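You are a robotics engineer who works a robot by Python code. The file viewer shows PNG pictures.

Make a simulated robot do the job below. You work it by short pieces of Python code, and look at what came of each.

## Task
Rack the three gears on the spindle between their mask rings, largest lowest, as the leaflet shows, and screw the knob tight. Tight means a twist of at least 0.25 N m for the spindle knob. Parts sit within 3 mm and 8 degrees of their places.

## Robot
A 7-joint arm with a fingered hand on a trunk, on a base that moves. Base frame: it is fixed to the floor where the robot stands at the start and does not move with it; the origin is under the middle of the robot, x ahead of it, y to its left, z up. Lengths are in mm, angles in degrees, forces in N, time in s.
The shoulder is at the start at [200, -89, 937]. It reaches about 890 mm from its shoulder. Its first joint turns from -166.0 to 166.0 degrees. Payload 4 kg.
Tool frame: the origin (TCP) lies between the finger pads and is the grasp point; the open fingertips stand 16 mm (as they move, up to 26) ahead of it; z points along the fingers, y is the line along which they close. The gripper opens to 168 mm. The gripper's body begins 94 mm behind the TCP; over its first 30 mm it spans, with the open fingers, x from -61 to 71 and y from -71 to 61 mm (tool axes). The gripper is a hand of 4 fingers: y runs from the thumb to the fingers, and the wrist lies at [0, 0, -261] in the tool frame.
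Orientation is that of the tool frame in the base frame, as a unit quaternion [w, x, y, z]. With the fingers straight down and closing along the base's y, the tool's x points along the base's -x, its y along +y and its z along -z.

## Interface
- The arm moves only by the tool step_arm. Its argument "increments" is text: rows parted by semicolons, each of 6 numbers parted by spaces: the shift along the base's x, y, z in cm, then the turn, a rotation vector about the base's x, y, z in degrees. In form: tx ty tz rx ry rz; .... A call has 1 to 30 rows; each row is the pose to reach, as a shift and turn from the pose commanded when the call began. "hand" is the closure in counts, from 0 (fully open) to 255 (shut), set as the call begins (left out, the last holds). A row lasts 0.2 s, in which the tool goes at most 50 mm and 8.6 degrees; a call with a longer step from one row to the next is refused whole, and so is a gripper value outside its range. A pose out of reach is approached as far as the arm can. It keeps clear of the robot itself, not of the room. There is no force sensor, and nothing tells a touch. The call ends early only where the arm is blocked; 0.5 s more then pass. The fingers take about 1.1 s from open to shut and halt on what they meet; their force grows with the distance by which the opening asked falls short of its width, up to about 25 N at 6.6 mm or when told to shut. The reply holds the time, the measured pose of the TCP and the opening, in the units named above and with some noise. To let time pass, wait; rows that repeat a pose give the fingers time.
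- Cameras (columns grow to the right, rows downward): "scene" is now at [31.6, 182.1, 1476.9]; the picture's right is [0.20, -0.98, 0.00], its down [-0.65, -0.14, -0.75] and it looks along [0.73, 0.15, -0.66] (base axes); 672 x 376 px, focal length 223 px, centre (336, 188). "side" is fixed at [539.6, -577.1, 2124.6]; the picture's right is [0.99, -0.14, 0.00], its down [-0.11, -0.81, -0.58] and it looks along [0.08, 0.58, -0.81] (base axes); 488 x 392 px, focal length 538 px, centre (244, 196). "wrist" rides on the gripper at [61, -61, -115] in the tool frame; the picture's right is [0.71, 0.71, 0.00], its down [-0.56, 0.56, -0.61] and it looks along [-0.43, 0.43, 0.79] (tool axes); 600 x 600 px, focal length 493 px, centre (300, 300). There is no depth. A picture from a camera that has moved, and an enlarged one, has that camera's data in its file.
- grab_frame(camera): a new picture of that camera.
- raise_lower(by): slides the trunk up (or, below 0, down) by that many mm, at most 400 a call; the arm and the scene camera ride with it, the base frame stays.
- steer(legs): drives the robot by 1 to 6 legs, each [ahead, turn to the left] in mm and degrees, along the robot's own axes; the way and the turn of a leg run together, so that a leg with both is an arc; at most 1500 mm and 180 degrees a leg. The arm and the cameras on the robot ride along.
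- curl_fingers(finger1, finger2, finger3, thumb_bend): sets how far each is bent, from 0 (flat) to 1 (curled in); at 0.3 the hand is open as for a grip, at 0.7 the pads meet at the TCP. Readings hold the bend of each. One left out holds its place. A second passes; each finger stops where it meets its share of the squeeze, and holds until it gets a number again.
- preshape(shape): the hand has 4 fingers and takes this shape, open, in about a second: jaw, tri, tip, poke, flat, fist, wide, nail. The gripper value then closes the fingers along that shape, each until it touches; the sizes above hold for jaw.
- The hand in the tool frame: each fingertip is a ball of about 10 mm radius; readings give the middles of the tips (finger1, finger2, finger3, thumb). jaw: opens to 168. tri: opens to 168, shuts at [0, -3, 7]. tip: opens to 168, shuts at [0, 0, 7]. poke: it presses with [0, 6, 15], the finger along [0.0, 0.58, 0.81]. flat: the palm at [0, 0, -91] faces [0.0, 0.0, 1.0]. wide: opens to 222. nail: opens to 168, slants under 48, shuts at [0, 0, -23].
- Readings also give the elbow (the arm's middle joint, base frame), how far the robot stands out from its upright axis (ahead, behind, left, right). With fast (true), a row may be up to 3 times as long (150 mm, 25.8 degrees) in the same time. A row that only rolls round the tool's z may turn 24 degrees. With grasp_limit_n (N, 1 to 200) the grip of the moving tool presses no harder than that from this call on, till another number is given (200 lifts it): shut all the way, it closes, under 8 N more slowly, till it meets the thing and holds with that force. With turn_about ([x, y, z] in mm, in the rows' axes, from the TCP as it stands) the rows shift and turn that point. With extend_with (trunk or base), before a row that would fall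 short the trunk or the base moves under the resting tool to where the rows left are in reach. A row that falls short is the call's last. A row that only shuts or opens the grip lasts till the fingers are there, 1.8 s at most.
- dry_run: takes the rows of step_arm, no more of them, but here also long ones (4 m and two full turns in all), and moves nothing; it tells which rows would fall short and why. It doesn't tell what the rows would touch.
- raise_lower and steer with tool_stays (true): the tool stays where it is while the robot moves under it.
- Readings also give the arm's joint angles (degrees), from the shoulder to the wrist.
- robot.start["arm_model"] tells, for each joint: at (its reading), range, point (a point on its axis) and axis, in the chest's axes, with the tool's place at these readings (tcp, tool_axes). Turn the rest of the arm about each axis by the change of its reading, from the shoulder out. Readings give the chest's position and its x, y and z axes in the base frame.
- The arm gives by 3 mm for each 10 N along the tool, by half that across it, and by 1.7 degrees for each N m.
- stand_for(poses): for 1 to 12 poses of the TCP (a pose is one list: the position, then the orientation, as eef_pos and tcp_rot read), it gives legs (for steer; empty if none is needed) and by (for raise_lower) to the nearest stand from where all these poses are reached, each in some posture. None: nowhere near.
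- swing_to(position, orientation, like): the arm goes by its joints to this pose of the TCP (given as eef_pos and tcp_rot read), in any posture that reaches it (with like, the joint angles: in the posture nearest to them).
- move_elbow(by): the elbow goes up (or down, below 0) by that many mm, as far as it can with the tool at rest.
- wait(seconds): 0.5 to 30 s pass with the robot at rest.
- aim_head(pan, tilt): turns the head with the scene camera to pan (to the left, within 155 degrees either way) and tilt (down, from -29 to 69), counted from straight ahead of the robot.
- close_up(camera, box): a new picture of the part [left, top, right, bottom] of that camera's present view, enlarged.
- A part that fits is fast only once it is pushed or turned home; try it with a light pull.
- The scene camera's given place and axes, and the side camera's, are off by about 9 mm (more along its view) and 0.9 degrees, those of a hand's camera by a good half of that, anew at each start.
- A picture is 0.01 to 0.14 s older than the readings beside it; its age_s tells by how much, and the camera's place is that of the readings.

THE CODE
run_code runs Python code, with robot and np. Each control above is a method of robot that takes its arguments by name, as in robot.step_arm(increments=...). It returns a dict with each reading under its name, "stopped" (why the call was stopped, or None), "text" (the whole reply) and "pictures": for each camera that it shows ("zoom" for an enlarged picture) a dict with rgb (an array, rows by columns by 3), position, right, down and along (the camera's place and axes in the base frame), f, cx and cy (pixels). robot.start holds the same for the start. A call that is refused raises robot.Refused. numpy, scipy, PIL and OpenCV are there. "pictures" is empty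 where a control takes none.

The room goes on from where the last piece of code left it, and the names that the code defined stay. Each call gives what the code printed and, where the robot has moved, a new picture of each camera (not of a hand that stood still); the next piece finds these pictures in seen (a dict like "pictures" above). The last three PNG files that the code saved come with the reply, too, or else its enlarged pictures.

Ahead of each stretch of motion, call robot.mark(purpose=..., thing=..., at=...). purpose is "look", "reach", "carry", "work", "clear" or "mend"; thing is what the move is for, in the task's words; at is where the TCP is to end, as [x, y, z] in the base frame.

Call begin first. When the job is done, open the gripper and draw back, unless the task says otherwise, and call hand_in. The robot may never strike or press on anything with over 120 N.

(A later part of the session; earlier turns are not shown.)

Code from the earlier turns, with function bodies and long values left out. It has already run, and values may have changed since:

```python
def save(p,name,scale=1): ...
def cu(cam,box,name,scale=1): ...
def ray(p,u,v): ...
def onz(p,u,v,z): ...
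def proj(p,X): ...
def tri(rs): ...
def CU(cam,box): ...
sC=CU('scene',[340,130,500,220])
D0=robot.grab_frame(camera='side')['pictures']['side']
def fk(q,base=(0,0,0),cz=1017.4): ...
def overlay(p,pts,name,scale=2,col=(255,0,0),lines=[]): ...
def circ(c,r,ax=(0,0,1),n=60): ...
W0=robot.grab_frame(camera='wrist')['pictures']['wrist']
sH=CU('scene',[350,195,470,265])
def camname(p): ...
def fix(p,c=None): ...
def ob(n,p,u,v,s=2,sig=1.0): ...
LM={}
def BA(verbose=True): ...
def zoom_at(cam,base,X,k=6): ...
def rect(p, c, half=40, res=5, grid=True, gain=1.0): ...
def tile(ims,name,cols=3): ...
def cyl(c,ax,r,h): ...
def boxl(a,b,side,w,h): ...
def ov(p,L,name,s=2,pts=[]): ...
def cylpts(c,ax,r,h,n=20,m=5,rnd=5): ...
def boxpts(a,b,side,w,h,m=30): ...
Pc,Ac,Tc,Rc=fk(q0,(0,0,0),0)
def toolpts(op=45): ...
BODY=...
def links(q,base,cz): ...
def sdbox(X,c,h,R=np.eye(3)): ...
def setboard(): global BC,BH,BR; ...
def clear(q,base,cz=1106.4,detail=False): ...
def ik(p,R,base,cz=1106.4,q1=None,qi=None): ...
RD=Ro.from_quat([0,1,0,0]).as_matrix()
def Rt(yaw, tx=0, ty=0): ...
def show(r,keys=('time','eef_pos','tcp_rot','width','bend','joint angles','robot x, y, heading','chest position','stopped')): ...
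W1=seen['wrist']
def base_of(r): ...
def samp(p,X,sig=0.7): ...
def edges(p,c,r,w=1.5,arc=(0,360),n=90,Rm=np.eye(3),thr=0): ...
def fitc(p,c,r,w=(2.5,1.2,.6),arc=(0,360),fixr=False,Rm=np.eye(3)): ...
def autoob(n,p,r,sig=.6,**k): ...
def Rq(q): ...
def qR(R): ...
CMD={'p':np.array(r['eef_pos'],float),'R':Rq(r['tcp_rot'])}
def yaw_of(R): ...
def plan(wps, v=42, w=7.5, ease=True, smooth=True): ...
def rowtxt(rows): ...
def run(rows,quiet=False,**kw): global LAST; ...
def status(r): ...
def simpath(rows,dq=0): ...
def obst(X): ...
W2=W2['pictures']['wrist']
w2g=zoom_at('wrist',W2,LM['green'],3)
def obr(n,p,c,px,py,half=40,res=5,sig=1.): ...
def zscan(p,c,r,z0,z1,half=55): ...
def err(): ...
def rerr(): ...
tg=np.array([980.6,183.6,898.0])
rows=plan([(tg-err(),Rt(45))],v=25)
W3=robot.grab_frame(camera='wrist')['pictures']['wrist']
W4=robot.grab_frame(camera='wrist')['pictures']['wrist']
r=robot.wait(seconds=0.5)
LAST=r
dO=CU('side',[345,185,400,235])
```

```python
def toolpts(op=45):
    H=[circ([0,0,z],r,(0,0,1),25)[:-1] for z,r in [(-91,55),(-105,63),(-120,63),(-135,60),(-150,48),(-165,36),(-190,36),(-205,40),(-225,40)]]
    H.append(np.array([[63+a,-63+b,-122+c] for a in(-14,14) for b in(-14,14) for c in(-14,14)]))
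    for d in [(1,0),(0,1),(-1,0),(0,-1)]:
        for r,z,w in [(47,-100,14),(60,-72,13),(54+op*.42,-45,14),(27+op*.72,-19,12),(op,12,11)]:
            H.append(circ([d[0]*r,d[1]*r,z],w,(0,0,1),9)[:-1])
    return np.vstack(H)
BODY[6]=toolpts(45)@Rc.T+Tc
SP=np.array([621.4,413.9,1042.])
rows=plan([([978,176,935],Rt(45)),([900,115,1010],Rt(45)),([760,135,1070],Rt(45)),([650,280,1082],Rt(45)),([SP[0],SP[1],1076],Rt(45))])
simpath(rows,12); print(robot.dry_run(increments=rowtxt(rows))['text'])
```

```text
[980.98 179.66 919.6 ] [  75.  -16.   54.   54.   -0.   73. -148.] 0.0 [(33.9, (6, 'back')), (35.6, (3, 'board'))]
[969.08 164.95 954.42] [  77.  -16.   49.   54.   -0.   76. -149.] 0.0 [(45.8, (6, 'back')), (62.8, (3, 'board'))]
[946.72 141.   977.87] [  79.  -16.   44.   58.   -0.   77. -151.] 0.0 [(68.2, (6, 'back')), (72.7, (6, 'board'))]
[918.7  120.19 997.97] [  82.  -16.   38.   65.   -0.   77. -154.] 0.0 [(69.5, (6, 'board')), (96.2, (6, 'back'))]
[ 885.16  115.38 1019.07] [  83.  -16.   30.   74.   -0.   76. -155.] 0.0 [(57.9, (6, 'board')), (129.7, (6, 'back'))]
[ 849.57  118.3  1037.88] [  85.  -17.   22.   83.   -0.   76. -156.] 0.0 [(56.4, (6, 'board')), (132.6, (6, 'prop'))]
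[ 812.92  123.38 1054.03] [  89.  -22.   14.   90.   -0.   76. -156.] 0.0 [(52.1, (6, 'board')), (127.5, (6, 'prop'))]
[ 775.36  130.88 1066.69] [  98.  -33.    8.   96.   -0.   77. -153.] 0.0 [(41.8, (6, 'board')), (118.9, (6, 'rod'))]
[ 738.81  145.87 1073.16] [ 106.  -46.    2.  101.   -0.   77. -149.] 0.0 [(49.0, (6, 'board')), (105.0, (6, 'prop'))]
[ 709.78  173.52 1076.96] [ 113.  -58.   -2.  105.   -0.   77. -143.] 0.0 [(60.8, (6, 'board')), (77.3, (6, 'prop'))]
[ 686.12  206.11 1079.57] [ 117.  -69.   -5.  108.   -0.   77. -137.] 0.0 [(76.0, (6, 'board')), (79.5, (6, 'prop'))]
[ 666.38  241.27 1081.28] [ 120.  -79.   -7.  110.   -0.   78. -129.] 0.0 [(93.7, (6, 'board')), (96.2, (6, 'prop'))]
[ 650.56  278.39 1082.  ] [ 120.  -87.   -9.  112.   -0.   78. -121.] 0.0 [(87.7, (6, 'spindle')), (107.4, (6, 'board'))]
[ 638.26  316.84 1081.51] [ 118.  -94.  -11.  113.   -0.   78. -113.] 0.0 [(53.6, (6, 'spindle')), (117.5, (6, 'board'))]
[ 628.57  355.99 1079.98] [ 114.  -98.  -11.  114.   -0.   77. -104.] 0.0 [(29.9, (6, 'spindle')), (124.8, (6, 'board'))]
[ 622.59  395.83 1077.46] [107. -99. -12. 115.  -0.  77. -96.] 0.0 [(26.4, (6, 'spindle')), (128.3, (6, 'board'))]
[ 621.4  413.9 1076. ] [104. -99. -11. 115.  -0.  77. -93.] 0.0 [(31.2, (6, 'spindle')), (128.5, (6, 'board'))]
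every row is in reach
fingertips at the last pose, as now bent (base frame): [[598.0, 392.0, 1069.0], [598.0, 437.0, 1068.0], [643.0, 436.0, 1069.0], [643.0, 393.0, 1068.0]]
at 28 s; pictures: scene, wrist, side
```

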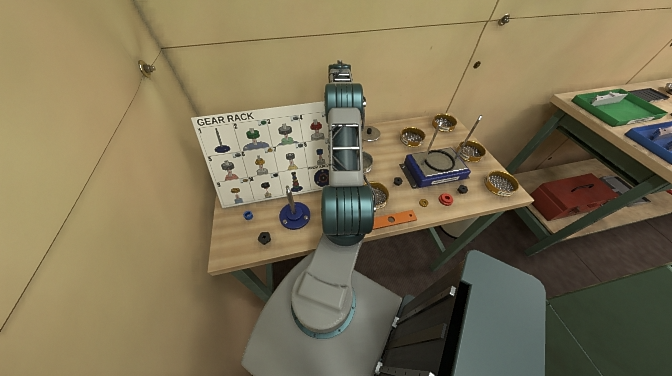

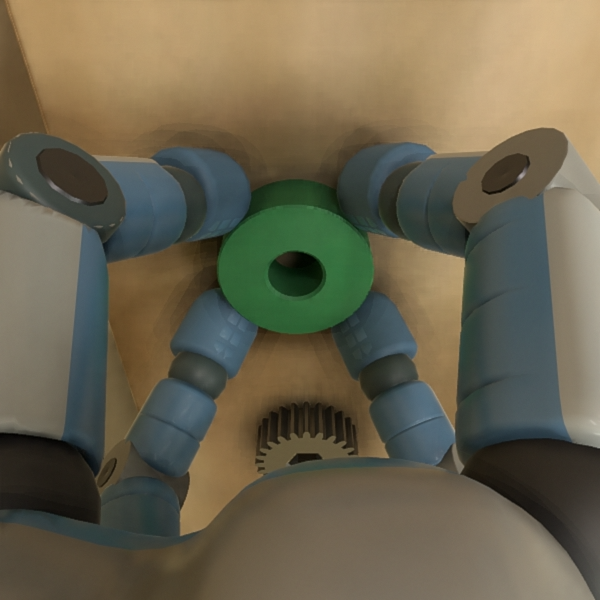

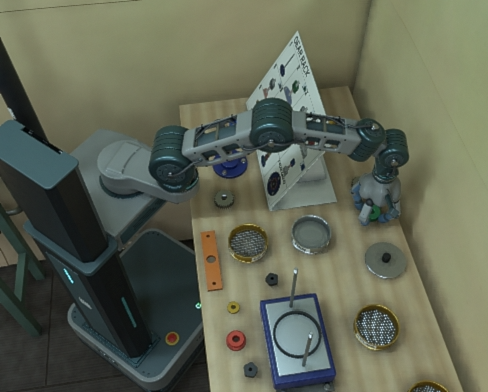

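```python
rows=plan([([978,176,935],Rt(45)),([900,112,1010],Rt(45)),([755,130,1070],Rt(45)),([655,250,1080],Rt(45)),([626,338,1076],Rt(45))])
robot.mark(purpose='carry',thing='green mask ring',at=[621,414,958])
r=run(rows)
```

```text
t 31.5 pos [626.3, 339.2, 1075.6] err [ 0.3  1.2 -0.4] roterr [-0.11 -0.04  0.03] w 0.0 bend [0.69, 0.69, 0.69, 0.7] q [81.0, -56.9, -34.6, 132.9, 1.1, 81.8, -113.6] cz 1104.1 
 tips [[11.4, -0.3, 8.4], [-0.2, 8.7, 7.3], [-10.0, -0.1, 8.9], [0.2, -9.3, 8.0]] [(37.4, (6, 'spindle')), (125.2, (6, 'board')), (127.7, (6, 'prop'))]
at 31 s; pictures: scene, wrist, side
```

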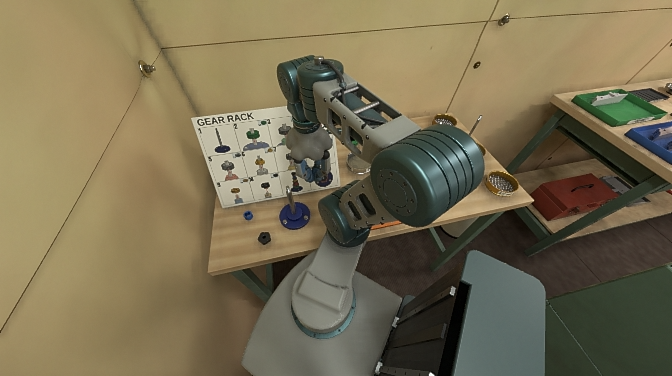

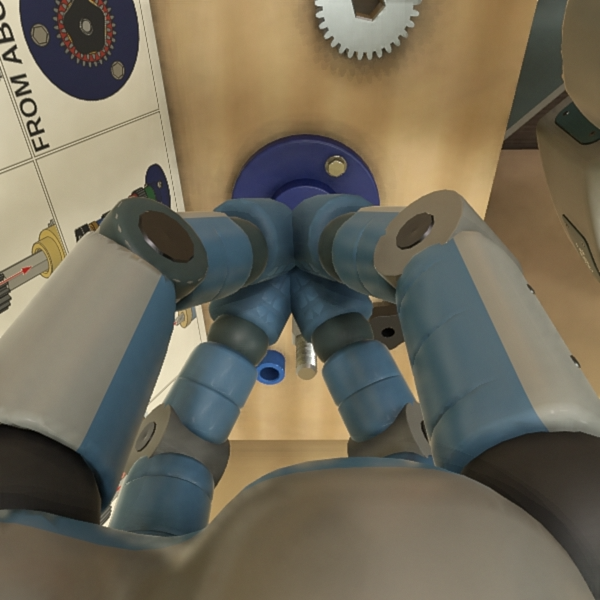

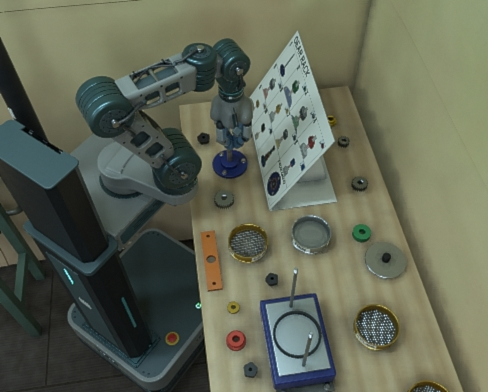

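```python
W6=seen['wrist']; st6=LAST
dP=CU('side',[335,205,415,285]); save(dP,'a.png',2)
T5=np.array([982.5,183.2,898.9]);R5=Rt(45)
tips=np.array([[32.4,-0.6,7.3],[0,31.8,7.5],[-30.9,.3,7.4],[.4,-30.4,8.2]])@R5.T+T5
def sph(p,c,r): d=c-np.array(fix(p)['position']);return circ(c,r,d/np.linalg.norm(d))
ov(dO,[sph(dO,t,10) for t in tips]+[circ(LM['green'],23.75),circ(LM['green']-[0,0,17],23.75)],'b.png',2)
T3=np.array([981.3,182.6,898.8]);tips3=np.array([[48.9,0.9,6.4],[0.4,49.3,7.6],[-49.1,0.5,6.4],[0.3,-48.3,6.6]])@R5.T+T3
ov(W3,[sph(W3,t,10) for t in tips3]+[circ(LM['green'],23.75),circ(LM['green']-[0,0,17],23.75)],'c.png',2)
```

```text
at 33 s; pictures: a.png, b.png, c.png
```

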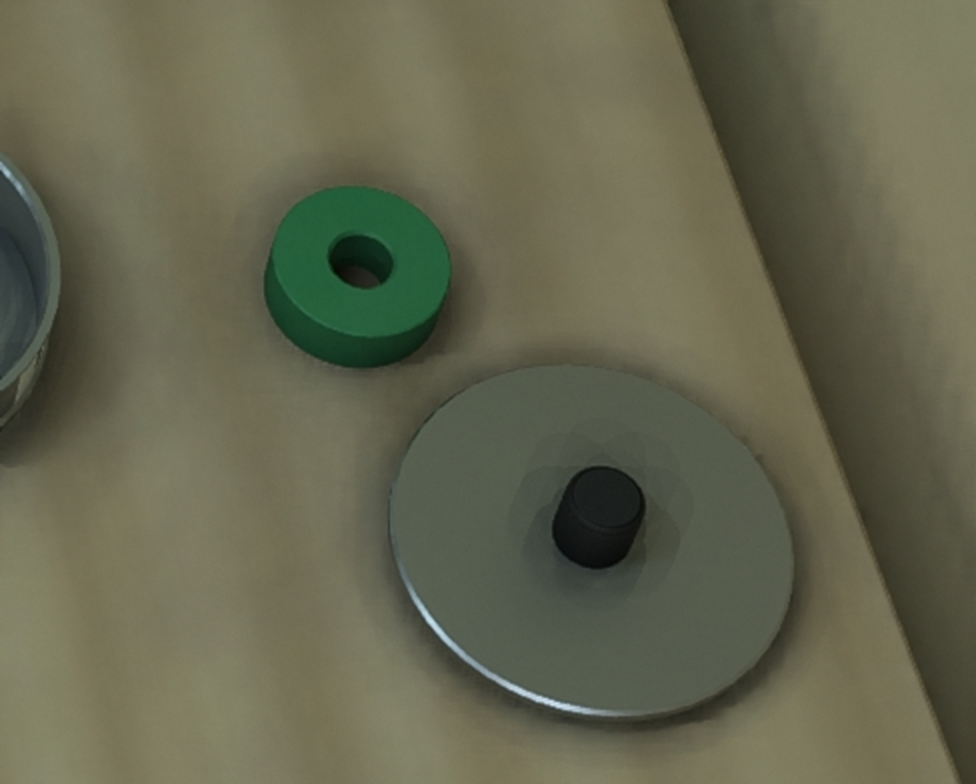

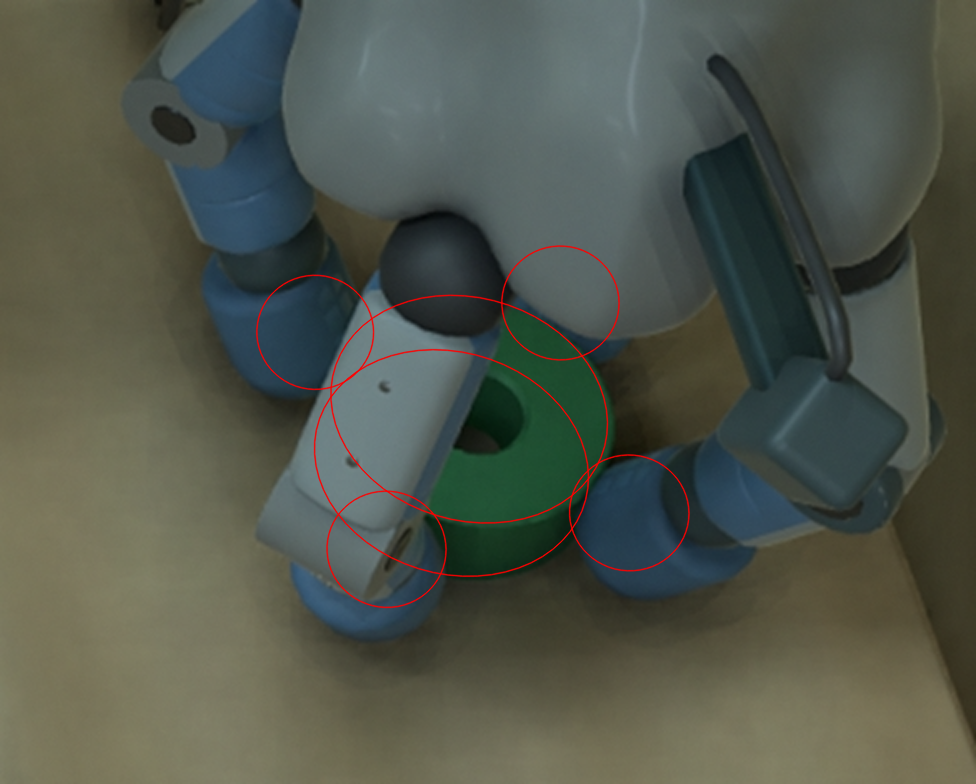

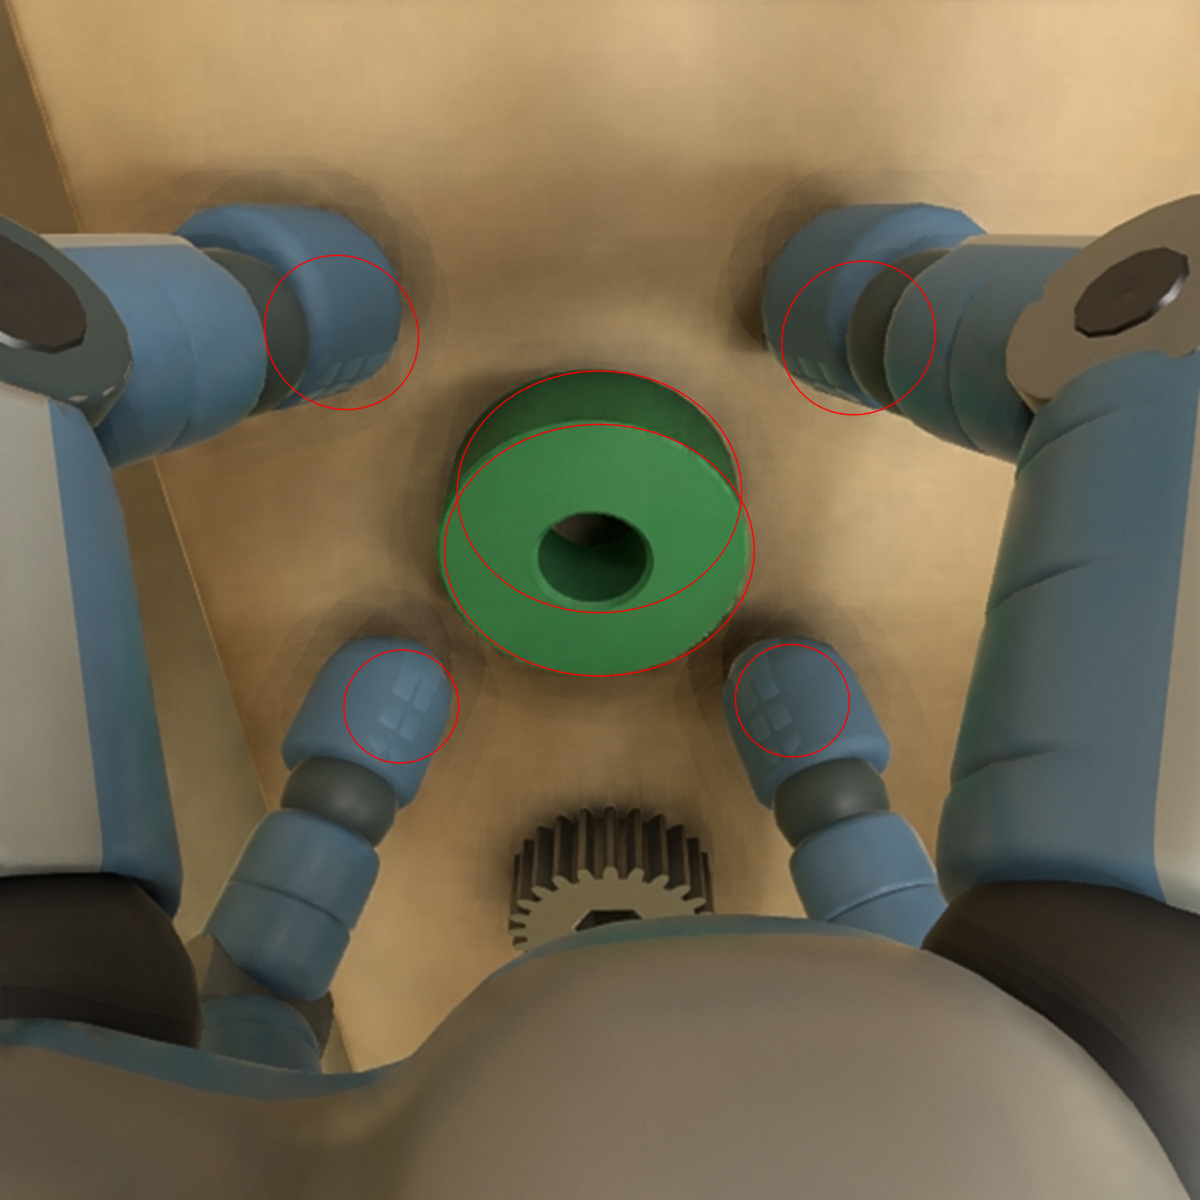

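```python
S3=seen['scene']
T6=np.array(st6['eef_pos']);R6=Rq(st6['tcp_rot'])
s3h=zoom_at('scene',S3,T6+[0,0,20],6); d3h=zoom_at('side',D0,T6+[0,0,20],6)
tips6=np.array(st6['fingertips'])@R6.T+T6
ov(s3h,[sph(s3h,t,10) for t in tips6],'a.png',2); ov(d3h,[sph(d3h,t,10) for t in tips6],'b.png',2)
st=robot.start;tips0=np.array(st['fingertips'])@RD.T+np.array(st['eef_pos'])
ov(sH,[sph(sH,t,10) for t in tips0],'c.png',2)
```

```text
at 35 s; pictures: a.png, b.png, c.png
```

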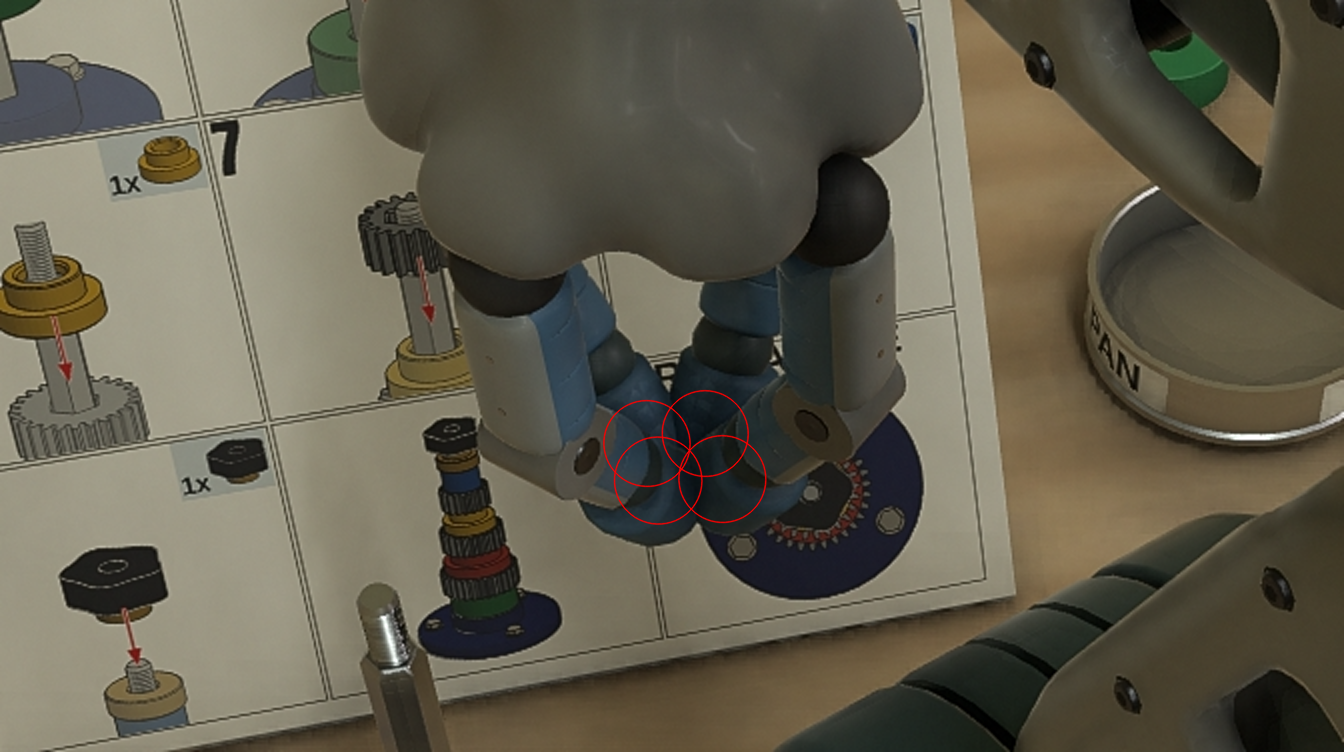

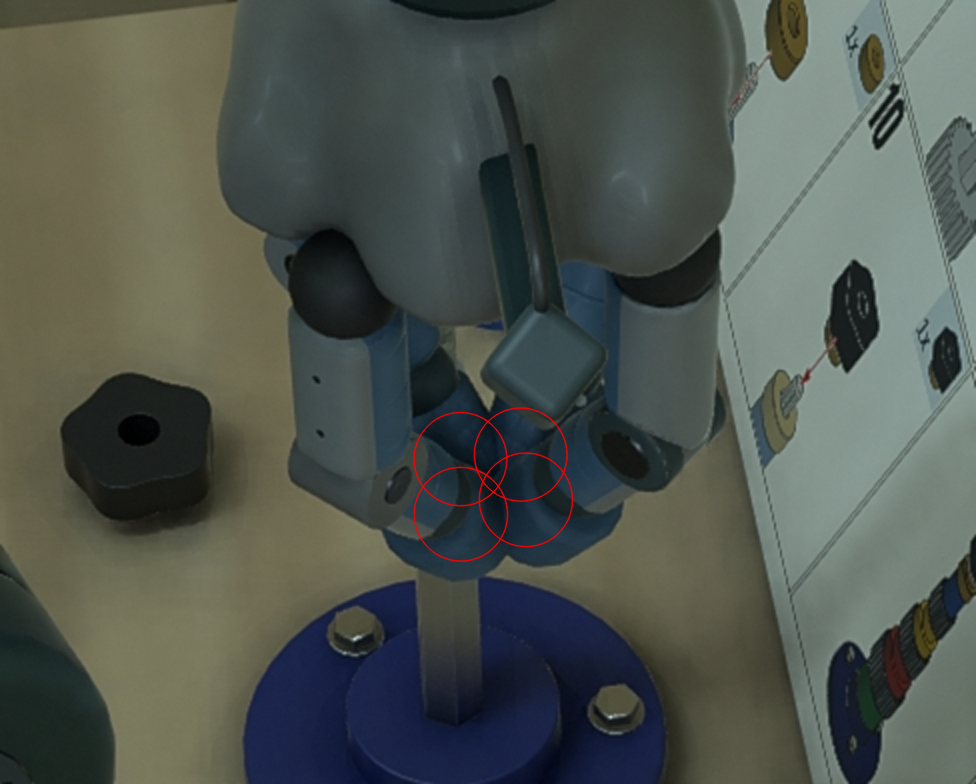

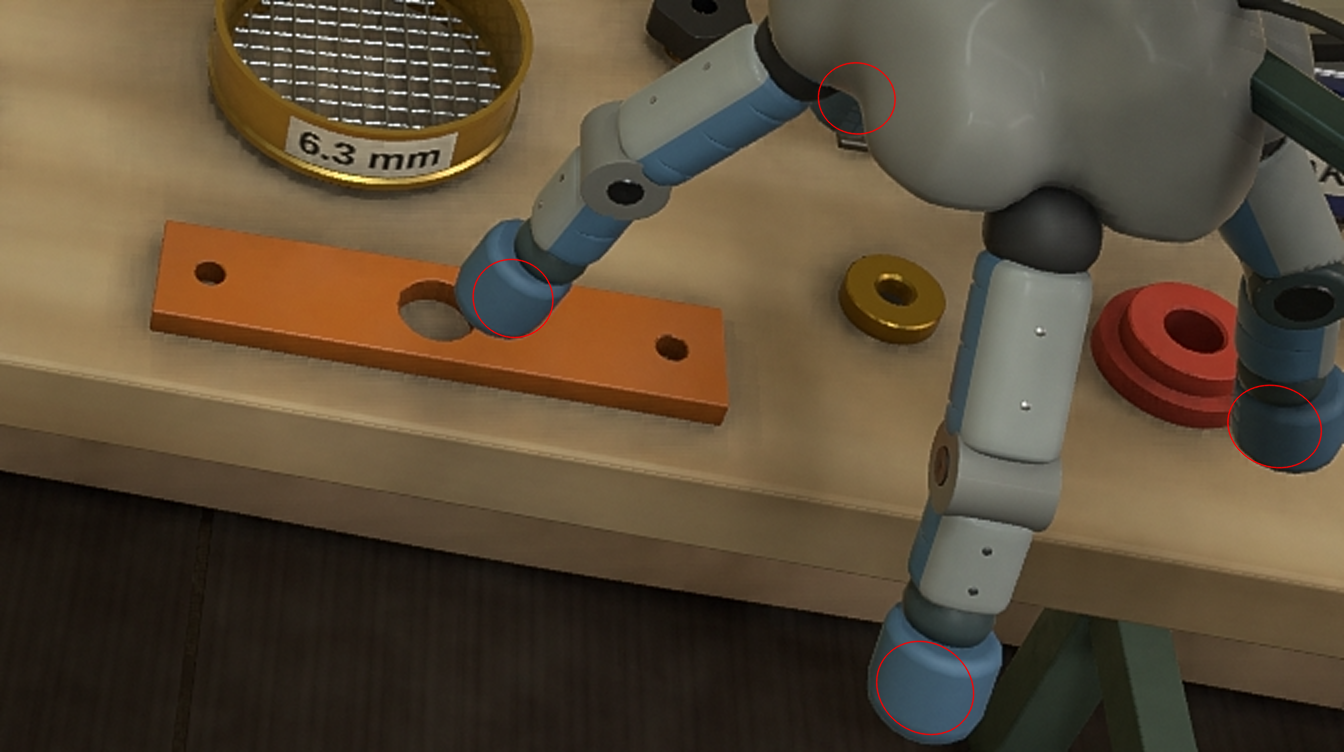

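```python
W6=robot.grab_frame(camera='wrist')['pictures']['wrist']
g2=onz(fix(dP),361/2,260/2,895.6); g2,rr,e,m=fitc(dP,g2,23.8); print('green',g2,rr,zscan(dP,g2,23.8,870,900))
lid=onz(fix(dP),591/2,538/2,886); print('lid',fitc(dP,lid,54,w=(5,2,1)))
print('lid knob now',onz(fix(dP),605/2,495/2,905),'at start',onz(fix(D0),387.5,256,905),'scene start',tri([ray(fix(sC),564/2,169/2),ray(fix(dP),605/2,495/2)]))
print('pan',onz(fix(D0),311.5,233,910))
w6t=zoom_at('wrist',W6,LM['tip'],4)
ov(w6t,[circ(LM['tip'],4),circ(LM['blue'],13.3)],'a.png',2); ov(W6,[circ(LM['big'],27.7),circ(LM['boltF'],4.5),circ(LM['knob'],5)],'b.png',2)
def toolpose(p):
    M=np.array([p['right'],p['down'],p['along']],float).T
    R=M@MC.T; U,_,Vt=np.linalg.svd(R);R=U@Vt; return np.array(p['position'])-R@PC,R
w=robot.start['pictures']['wrist'];MC=RD.T@np.array([w['right'],w['down'],w['along']]).T;print(MC,RD.T@(np.array(w['position'])-robot.start['eef_pos']))
PC=RD.T@(np.array(w['position'])-robot.start['eef_pos'])
for p in (W0,W1,W2,w2g,W3,W4,W6,w6t): print(toolpose(p)[0],yaw_of(toolpose(p)[1]))
print(CMD['p'])
```

```text
green [938.66 123.55 895.6 ] 23.992090977902606 [(873.2, 5), (873.8, 5), (878.6, 27), (895.3, 19)]
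lid (array([978.55,  37.23, 886.  ]), np.float64(52.30467387629027), 0.1347894555133547, 90)
lid knob now [978.9   39.38 905.  ] at start [979.9   37.79 905.  ] scene start (array([977.79,  37.78, 907.28]), [0.4, 0.4])
pan [801.88 130.84 910.  ]
[[ 0.71 -0.56 -0.43]
 [ 0.71  0.56  0.44]
 [-0.   -0.62  0.79]] [  58.4  -59.5 -115. ]
[462.5   4.3 988.4] 7.516897230032374e-16
[ 461.74    1.92 1077.07] -0.07158405247898571
[975.65 179.7  974.23] 45.0382227479794
[975.65 179.7  974.23] 45.0382227479794
[981.93 180.32 899.36] 45.13528568988645
[982.43 180.71 897.99] 45.047607819490395
[ 627.5   338.76 1074.89] 45.07627521105338
[ 627.49  338.76 1074.89] 45.076275549833866
[ 626.  338. 1076.]
at 38 s; pictures: a.png, b.png
```

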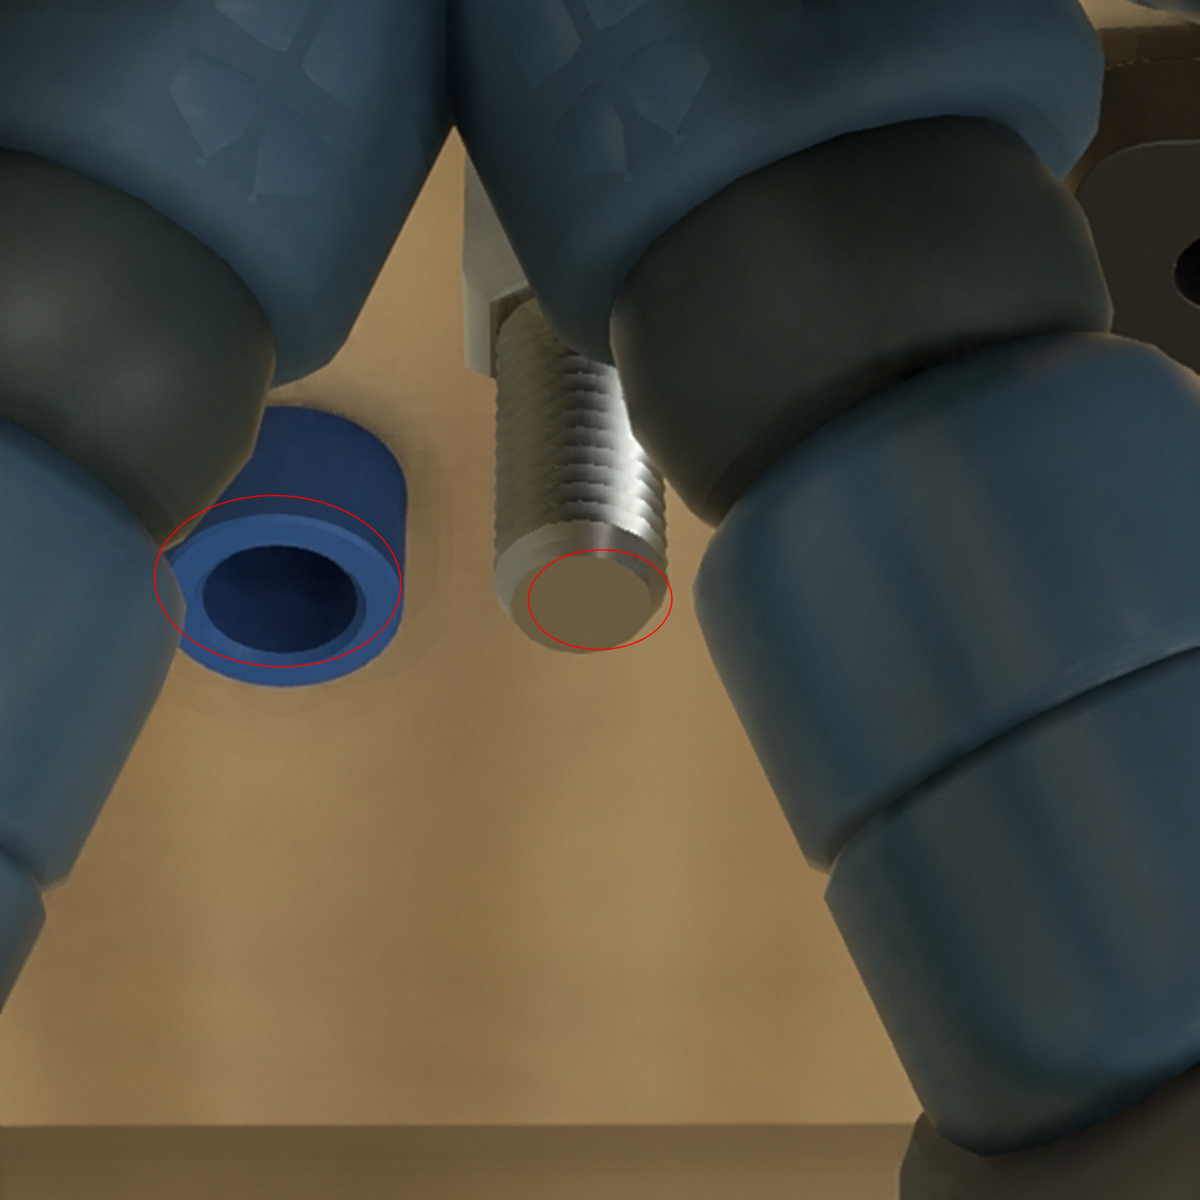

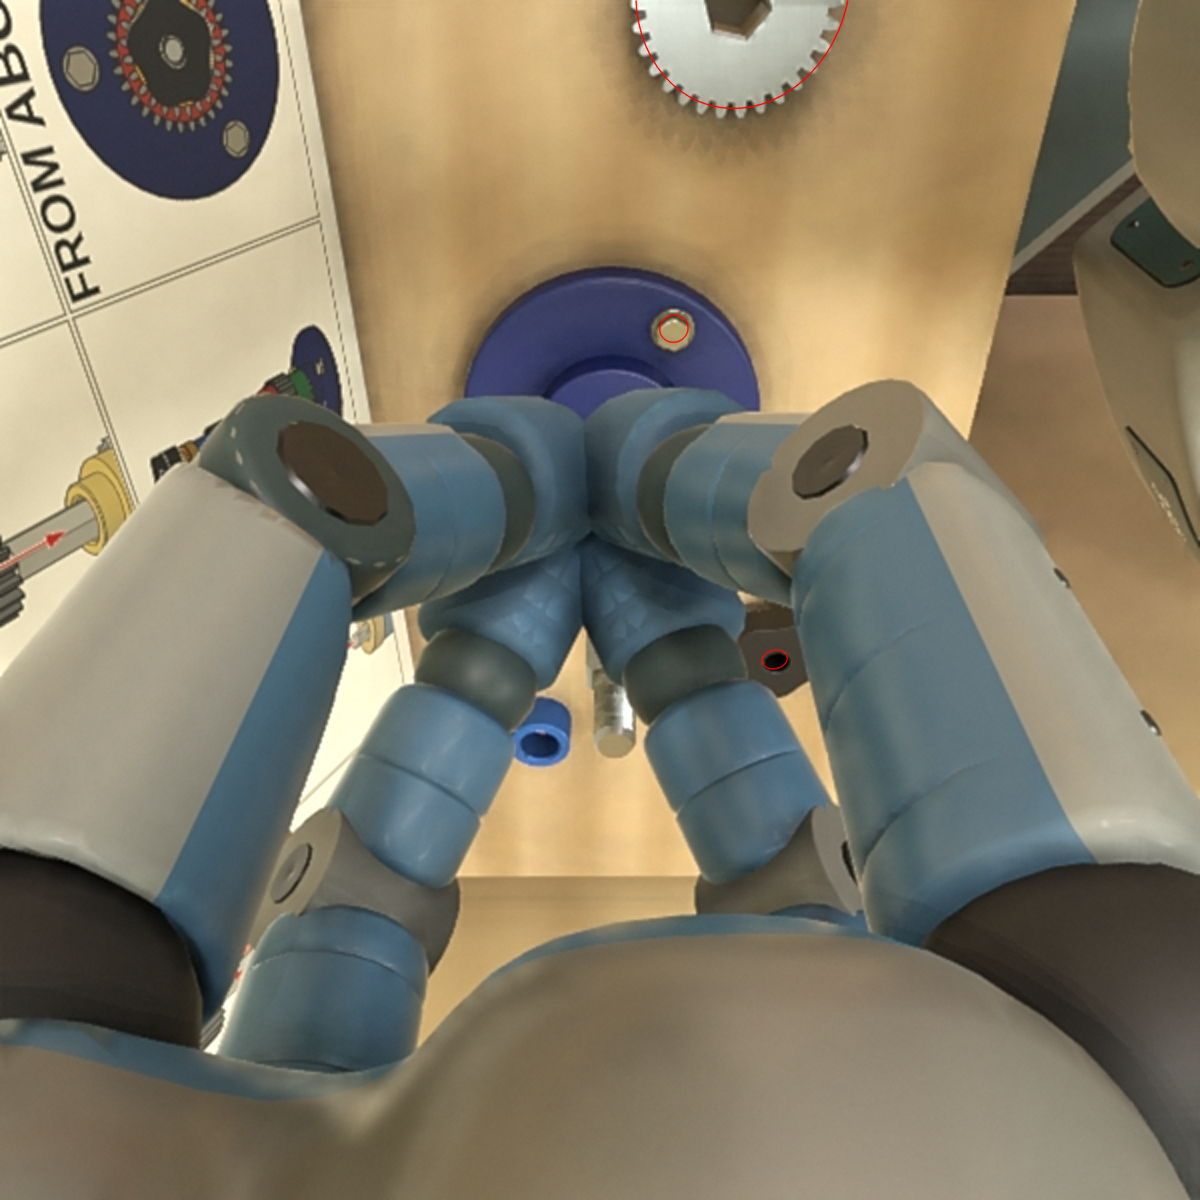

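```python
ob('tip',w6t,588,602,sig=2);ob('blue',w6t,281,602,sig=2);ob('boltF',W6,673,331);ob('knob',W6,776,661)
rows=plan([([655,250,1078],Rt(35)),([755,135,1055],Rt(15)),([880,115,990],Rt(-10)),([g2[0],g2[1],940],Rt(-20))])
simpath(rows[::2],12)
robot.mark(purpose='mend',thing='green mask ring',at=[939,124,895])
r=run(rows,hand=158)
W7=robot.grab_frame(camera='wrist')['pictures']['wrist']; print(fitc(W7,g2,23.7,w=(4,2,1,.6)))
```

```text
[ 630.61  316.78 1077.07] [ 120.  -96.  -11.  114.   -0.   77. -110.] 0.0 [(52.5, (6, 'spindle')), (121.0, (6, 'board'))]
[ 658.51  242.97 1077.91] [ 122.  -81.   -8.  111.   -0.   77. -117.] 0.0 [(94.3, (6, 'board')), (96.8, (6, 'prop'))]
[ 701.39  177.22 1070.15] [ 115.  -61.   -2.  107.   -0.   76. -122.] 0.0 [(59.9, (6, 'board')), (94.8, (6, 'prop'))]
[ 761.47  133.05 1052.91] [ 101.  -37.    6.  100.   -0.   73. -121.] 0.0 [(63.3, (6, 'board')), (98.1, (6, 'prop'))]
[ 830.22  118.76 1020.63] [  86.  -17.   18.   91.   -0.   71. -112.] 0.0 [(32.9, (6, 'board')), (110.8, (6, 'prop'))]
[896.51 115.71 977.96] [ 83. -16.  34.  75.  -0.  70. -97.] 0.0 [(69.2, (6, 'board')), (99.1, (6, 'back'))]
[938.66 123.55 940.  ] [ 81. -16.  46.  64.  -0.  71. -88.] 0.0 [(59.1, (6, 'back')), (74.6, (3, 'board'))]
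t 40.7 pos [938.2, 123.4, 940.5] err [-0.46 -0.15  0.5 ] roterr [0.29 0.3  0.08] w 63.8 bend [0.55, 0.55, 0.55, 0.55] q [78.5, -12.9, 45.5, 63.9, -0.5, 71.1, -88.5] cz 1104.2 
 tips [[40.6, -0.2, 6.7], [0.3, 41.1, 7.0], [-41.3, 0.4, 7.5], [0.6, -41.1, 7.3]] [(59.5, (6, 'back')), (74.7, (3, 'board')), (90.0, (4, 'board'))]
(array([937.95, 123.66, 895.6 ]), np.float64(23.813196201825463), 0.06698781555028932, 88)
at 41 s; pictures: scene, wrist, side
```

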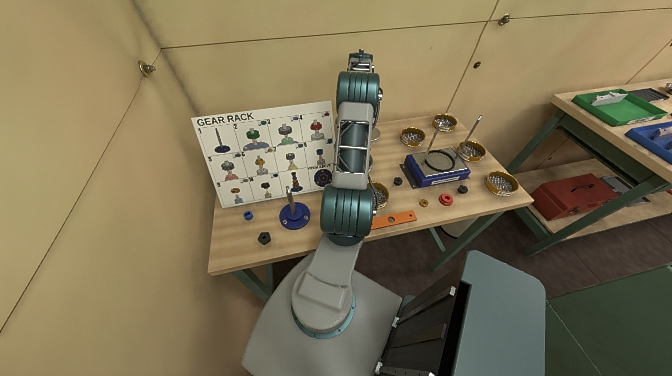

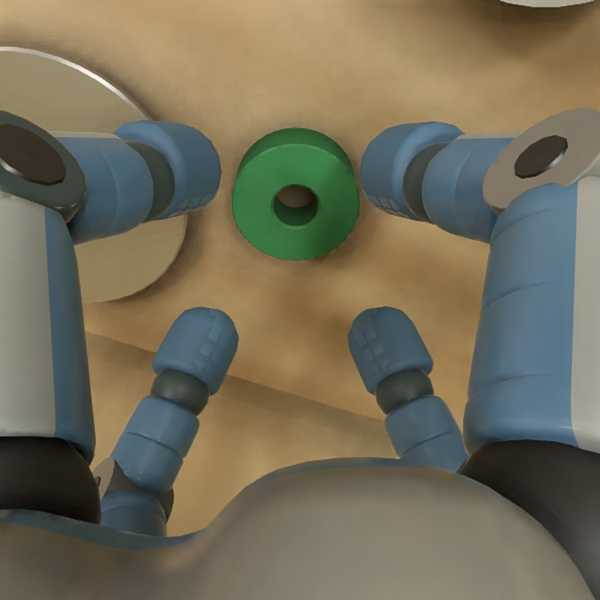

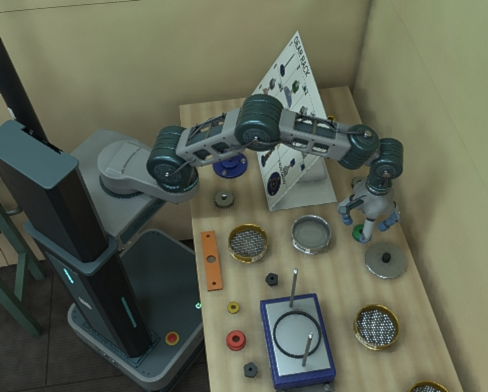

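```python
rows=plan([([938.3,123.6,901],Rt(-20))],v=20)+[(np.array([938.3,123.6,896.5]),Rt(-20)),(np.array([938.3,123.6,894.0]),Rt(-20))]
r=run(rows)
W8=robot.grab_frame(camera='wrist')['pictures']['wrist']; print(fitc(W8,g2,23.7,w=(4,2,1,.6)),toolpose(W8)[0])
d8=zoom_at('side',D0,g2+[0,0,15],6); save(d8,'a.png',2)
```

```text
t 41.9 pos [939.1, 122.7, 898.2] err [ 0.8 -0.9  4.2] roterr [0.15 0.21 0.08] w 64.0 bend [0.55, 0.55, 0.55, 0.55] q [78.7, -13.3, 48.4, 67.8, -0.3, 63.9, -88.6] cz 1105.6 
 tips [[40.6, -0.2, 6.7], [0.3, 41.1, 7.0], [-41.0, 0.0, 5.9], [0.6, -41.1, 7.3]] [(56.3, (3, 'board')), (59.8, (6, 'back')), (71.5, (4, 'board'))]
(array([937.1 , 123.75, 895.6 ]), np.float64(23.497596736667997), 0.06700011934819508, 88) [937.53 124.97 896.31]
at 42 s; pictures: scene, wrist, side, a.png
```

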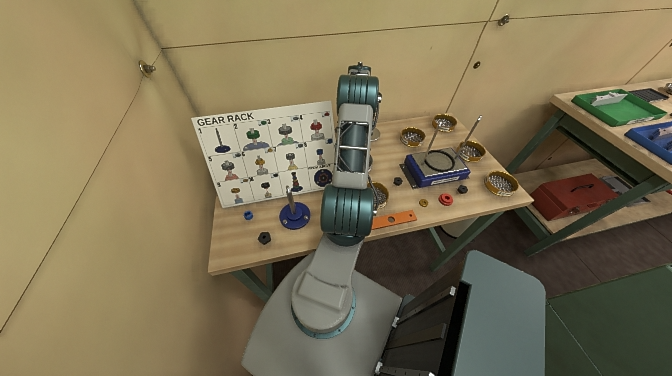

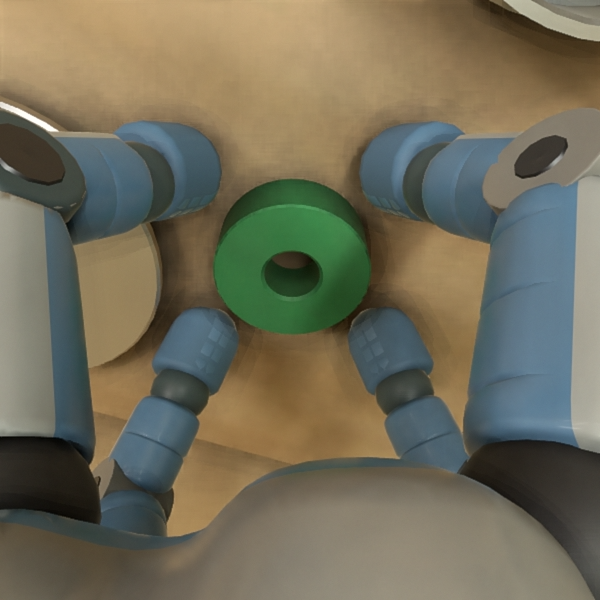

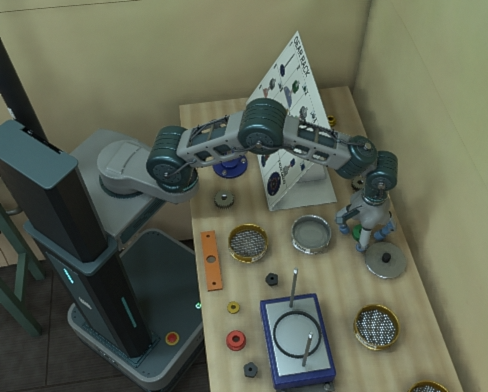

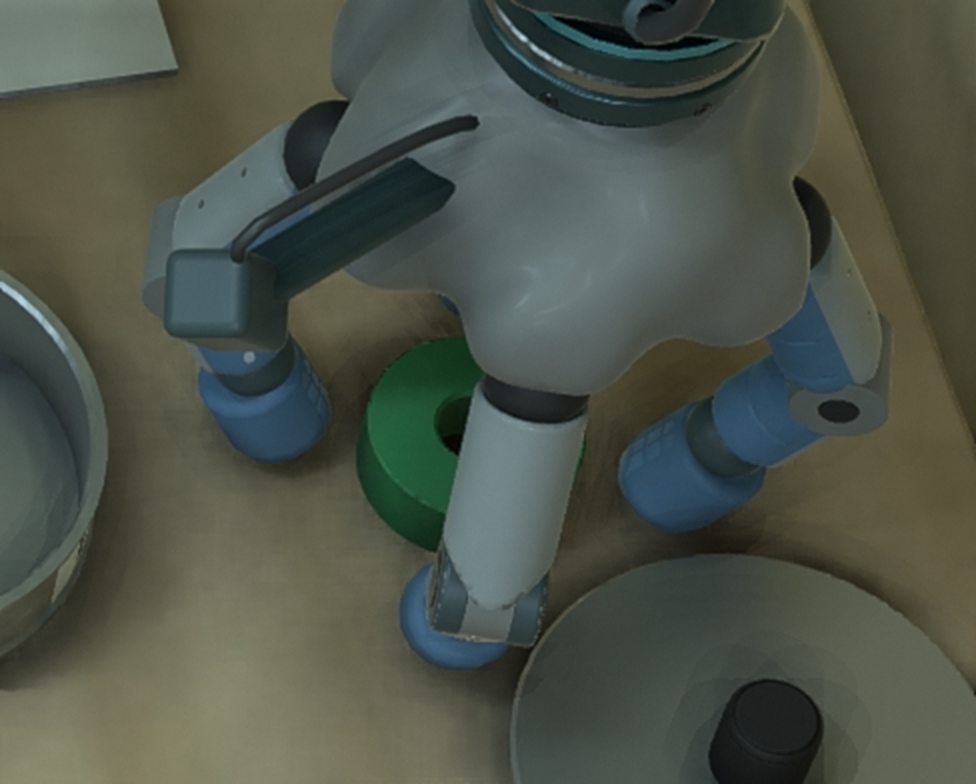

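```python
def WP(): return robot.grab_frame(camera='wrist')['pictures']['wrist']
def intool(p,X):
    # point in the tool frame, by the calibrated camera and its nominal mount
    T,R=toolpose(p); return (np.asarray(X)-T)@R
PC=np.array([60.3,-60.5,-115.])
r=run([(np.array([938.0,123.6,898.0]),Rt(-20))],quiet=True)
r=run([(CMD['p'],CMD['R'])],hand=255,grasp_limit_n=6)
W9=WP(); c,rr,e,m=fitc(W9,g2,23.7,w=(3,1.5,.6)); print(intool(W9,c),rr,e)
```

```text
t 43.7 pos [938.8, 124.0, 897.8] err [ 0.8  0.4 -0.2] roterr [0.27 0.19 0.08] w 42.1 bend [0.6, 0.59, 0.59, 0.6] q [78.7, -13.2, 48.2, 67.8, -0.4, 64.2, -88.6] cz 1105.3 
 tips [[30.8, 0.7, 5.4], [-0.5, 30.8, 6.9], [-31.5, 0.1, 7.3], [0.0, -29.9, 6.7]] [(58.0, (3, 'board')), (58.7, (6, 'back')), (73.3, (4, 'board'))]
[ 0.61 -0.85  2.82] 23.68950897889024 0.11733371544546399
at 44 s; pictures: scene, wrist, side
```

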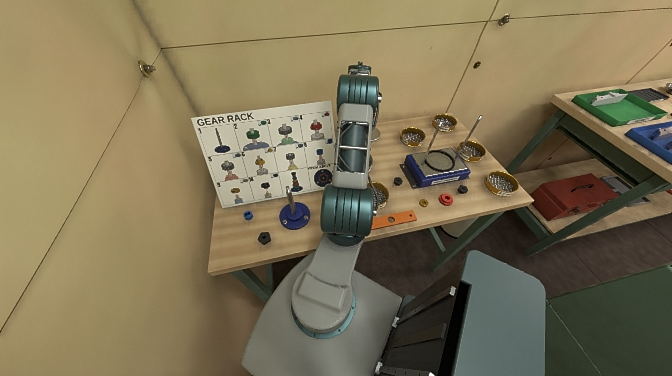

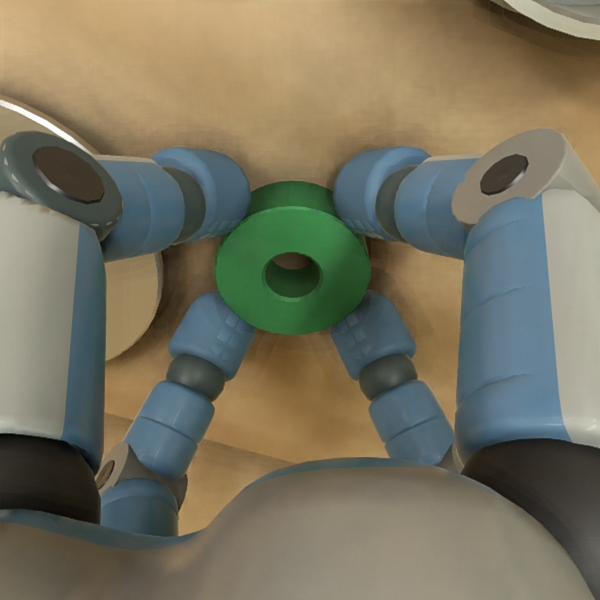

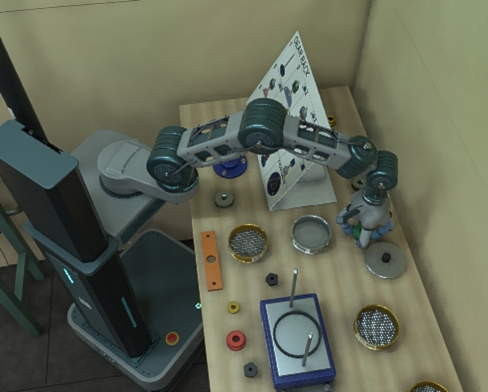

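```python
def held(p,r,z=2.8,xy=(0,0),w=(3,1.5,.6),fixr=None,arc=(0,360)):
    # fit a circle that rides in the hand; returns its centre in the tool frame (depth from the known radius if given)
    T,R=toolpose(p);c=T+R@np.array([xy[0],xy[1],z]);Rm=R@np.diag([-1,1,-1.])
    c,rr,e,m=fitc(p,c,r,w=w,Rm=Rm,arc=arc)
    if fixr: o=np.array(fix(p)['position']);c=o+(c-o)*fixr/rr
    return intool(p,c),round(float(rr),2),round(e,2)
r=run([(CMD['p']+[0,0,5],CMD['R']),(CMD['p']+[0,0,12],CMD['R'])])
import time
for i in range(3):
    W=WP(); print(held(W,23.7,fixr=23.7)); time.sleep(0.4)
```

```text
t 44.5 pos [936.9, 124.2, 911.0] err [-1.1  0.6  1. ] roterr [0.27 0.19 0.08] w 41.7 bend [0.6, 0.6, 0.6, 0.6] q [78.6, -13.0, 47.1, 67.5, -0.4, 65.7, -88.6] cz 1105.3 
 tips [[30.8, -0.2, 6.2], [-0.5, 30.8, 6.9], [-30.7, -0.1, 6.0], [0.0, -29.9, 6.7]] [(60.0, (6, 'back')), (61.9, (3, 'board')), (77.1, (4, 'board'))]
(array([ 0.56, -0.91,  2.36]), 23.79, 0.1)
(array([ 0.58, -0.92,  2.32]), 23.79, 0.11)
(array([ 0.57, -0.94,  2.31]), 23.8, 0.12)
at 45 s; pictures: scene, wrist, side
```

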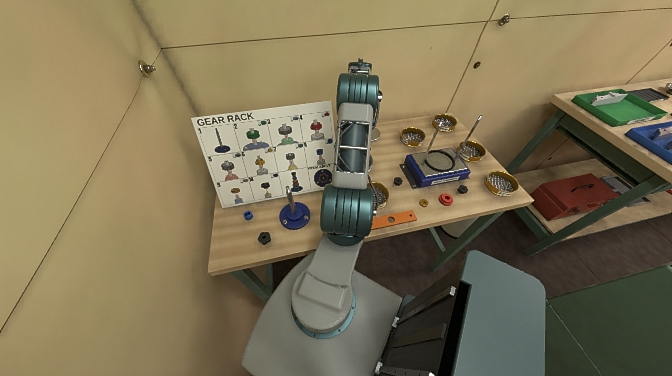

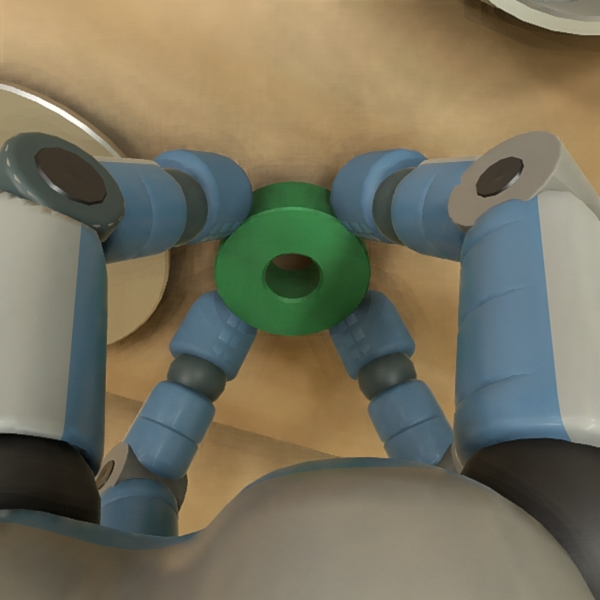

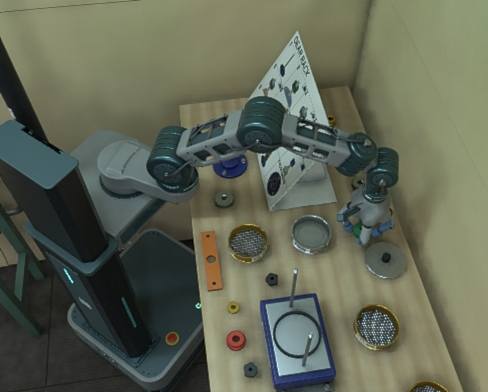

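```python
rows=plan([([925,120,950],Rt(-17)),([860,108,1020],Rt(-5)),([752,128,1066],Rt(15)),([655,260,1080],Rt(35)),([621.6,413.9,1072],Rt(45))],v=34)
robot.mark(purpose='carry',thing='green mask ring',at=[621,414,958])
r=run(rows)
W=WP(); print(held(W,23.7,fixr=23.7))
S4=robot.grab_frame(camera='scene')['pictures']['scene']
s4=zoom_at('scene',S4,LM['tip'],8); d4=zoom_at('side',D0,LM['tip'],6); save(s4,'a.png',2); save(d4,'b.png',2)
```

```text
t 48.7 pos [619.1, 414.1, 1072.1] err [-2.5  0.2  0.1] roterr [-0.19  0.17  0.03] w 41.2 bend [0.6, 0.6, 0.6, 0.6] q [65.4, -55.9, -36.1, 134.3, 0.5, 82.0, -98.4] cz 1105.7 
 tips [[30.8, -0.2, 6.2], [-0.5, 30.8, 6.9], [-30.7, -0.1, 6.0], [0.0, -29.9, 6.7]] [(28.1, (6, 'spindle')), (92.9, (0, 'spindle')), (114.4, (1, 'spindle'))]
(array([-0.9 ,  0.17,  3.78]), 23.51, 0.14)
at 49 s; pictures: scene, wrist, side, a.png, b.png
```

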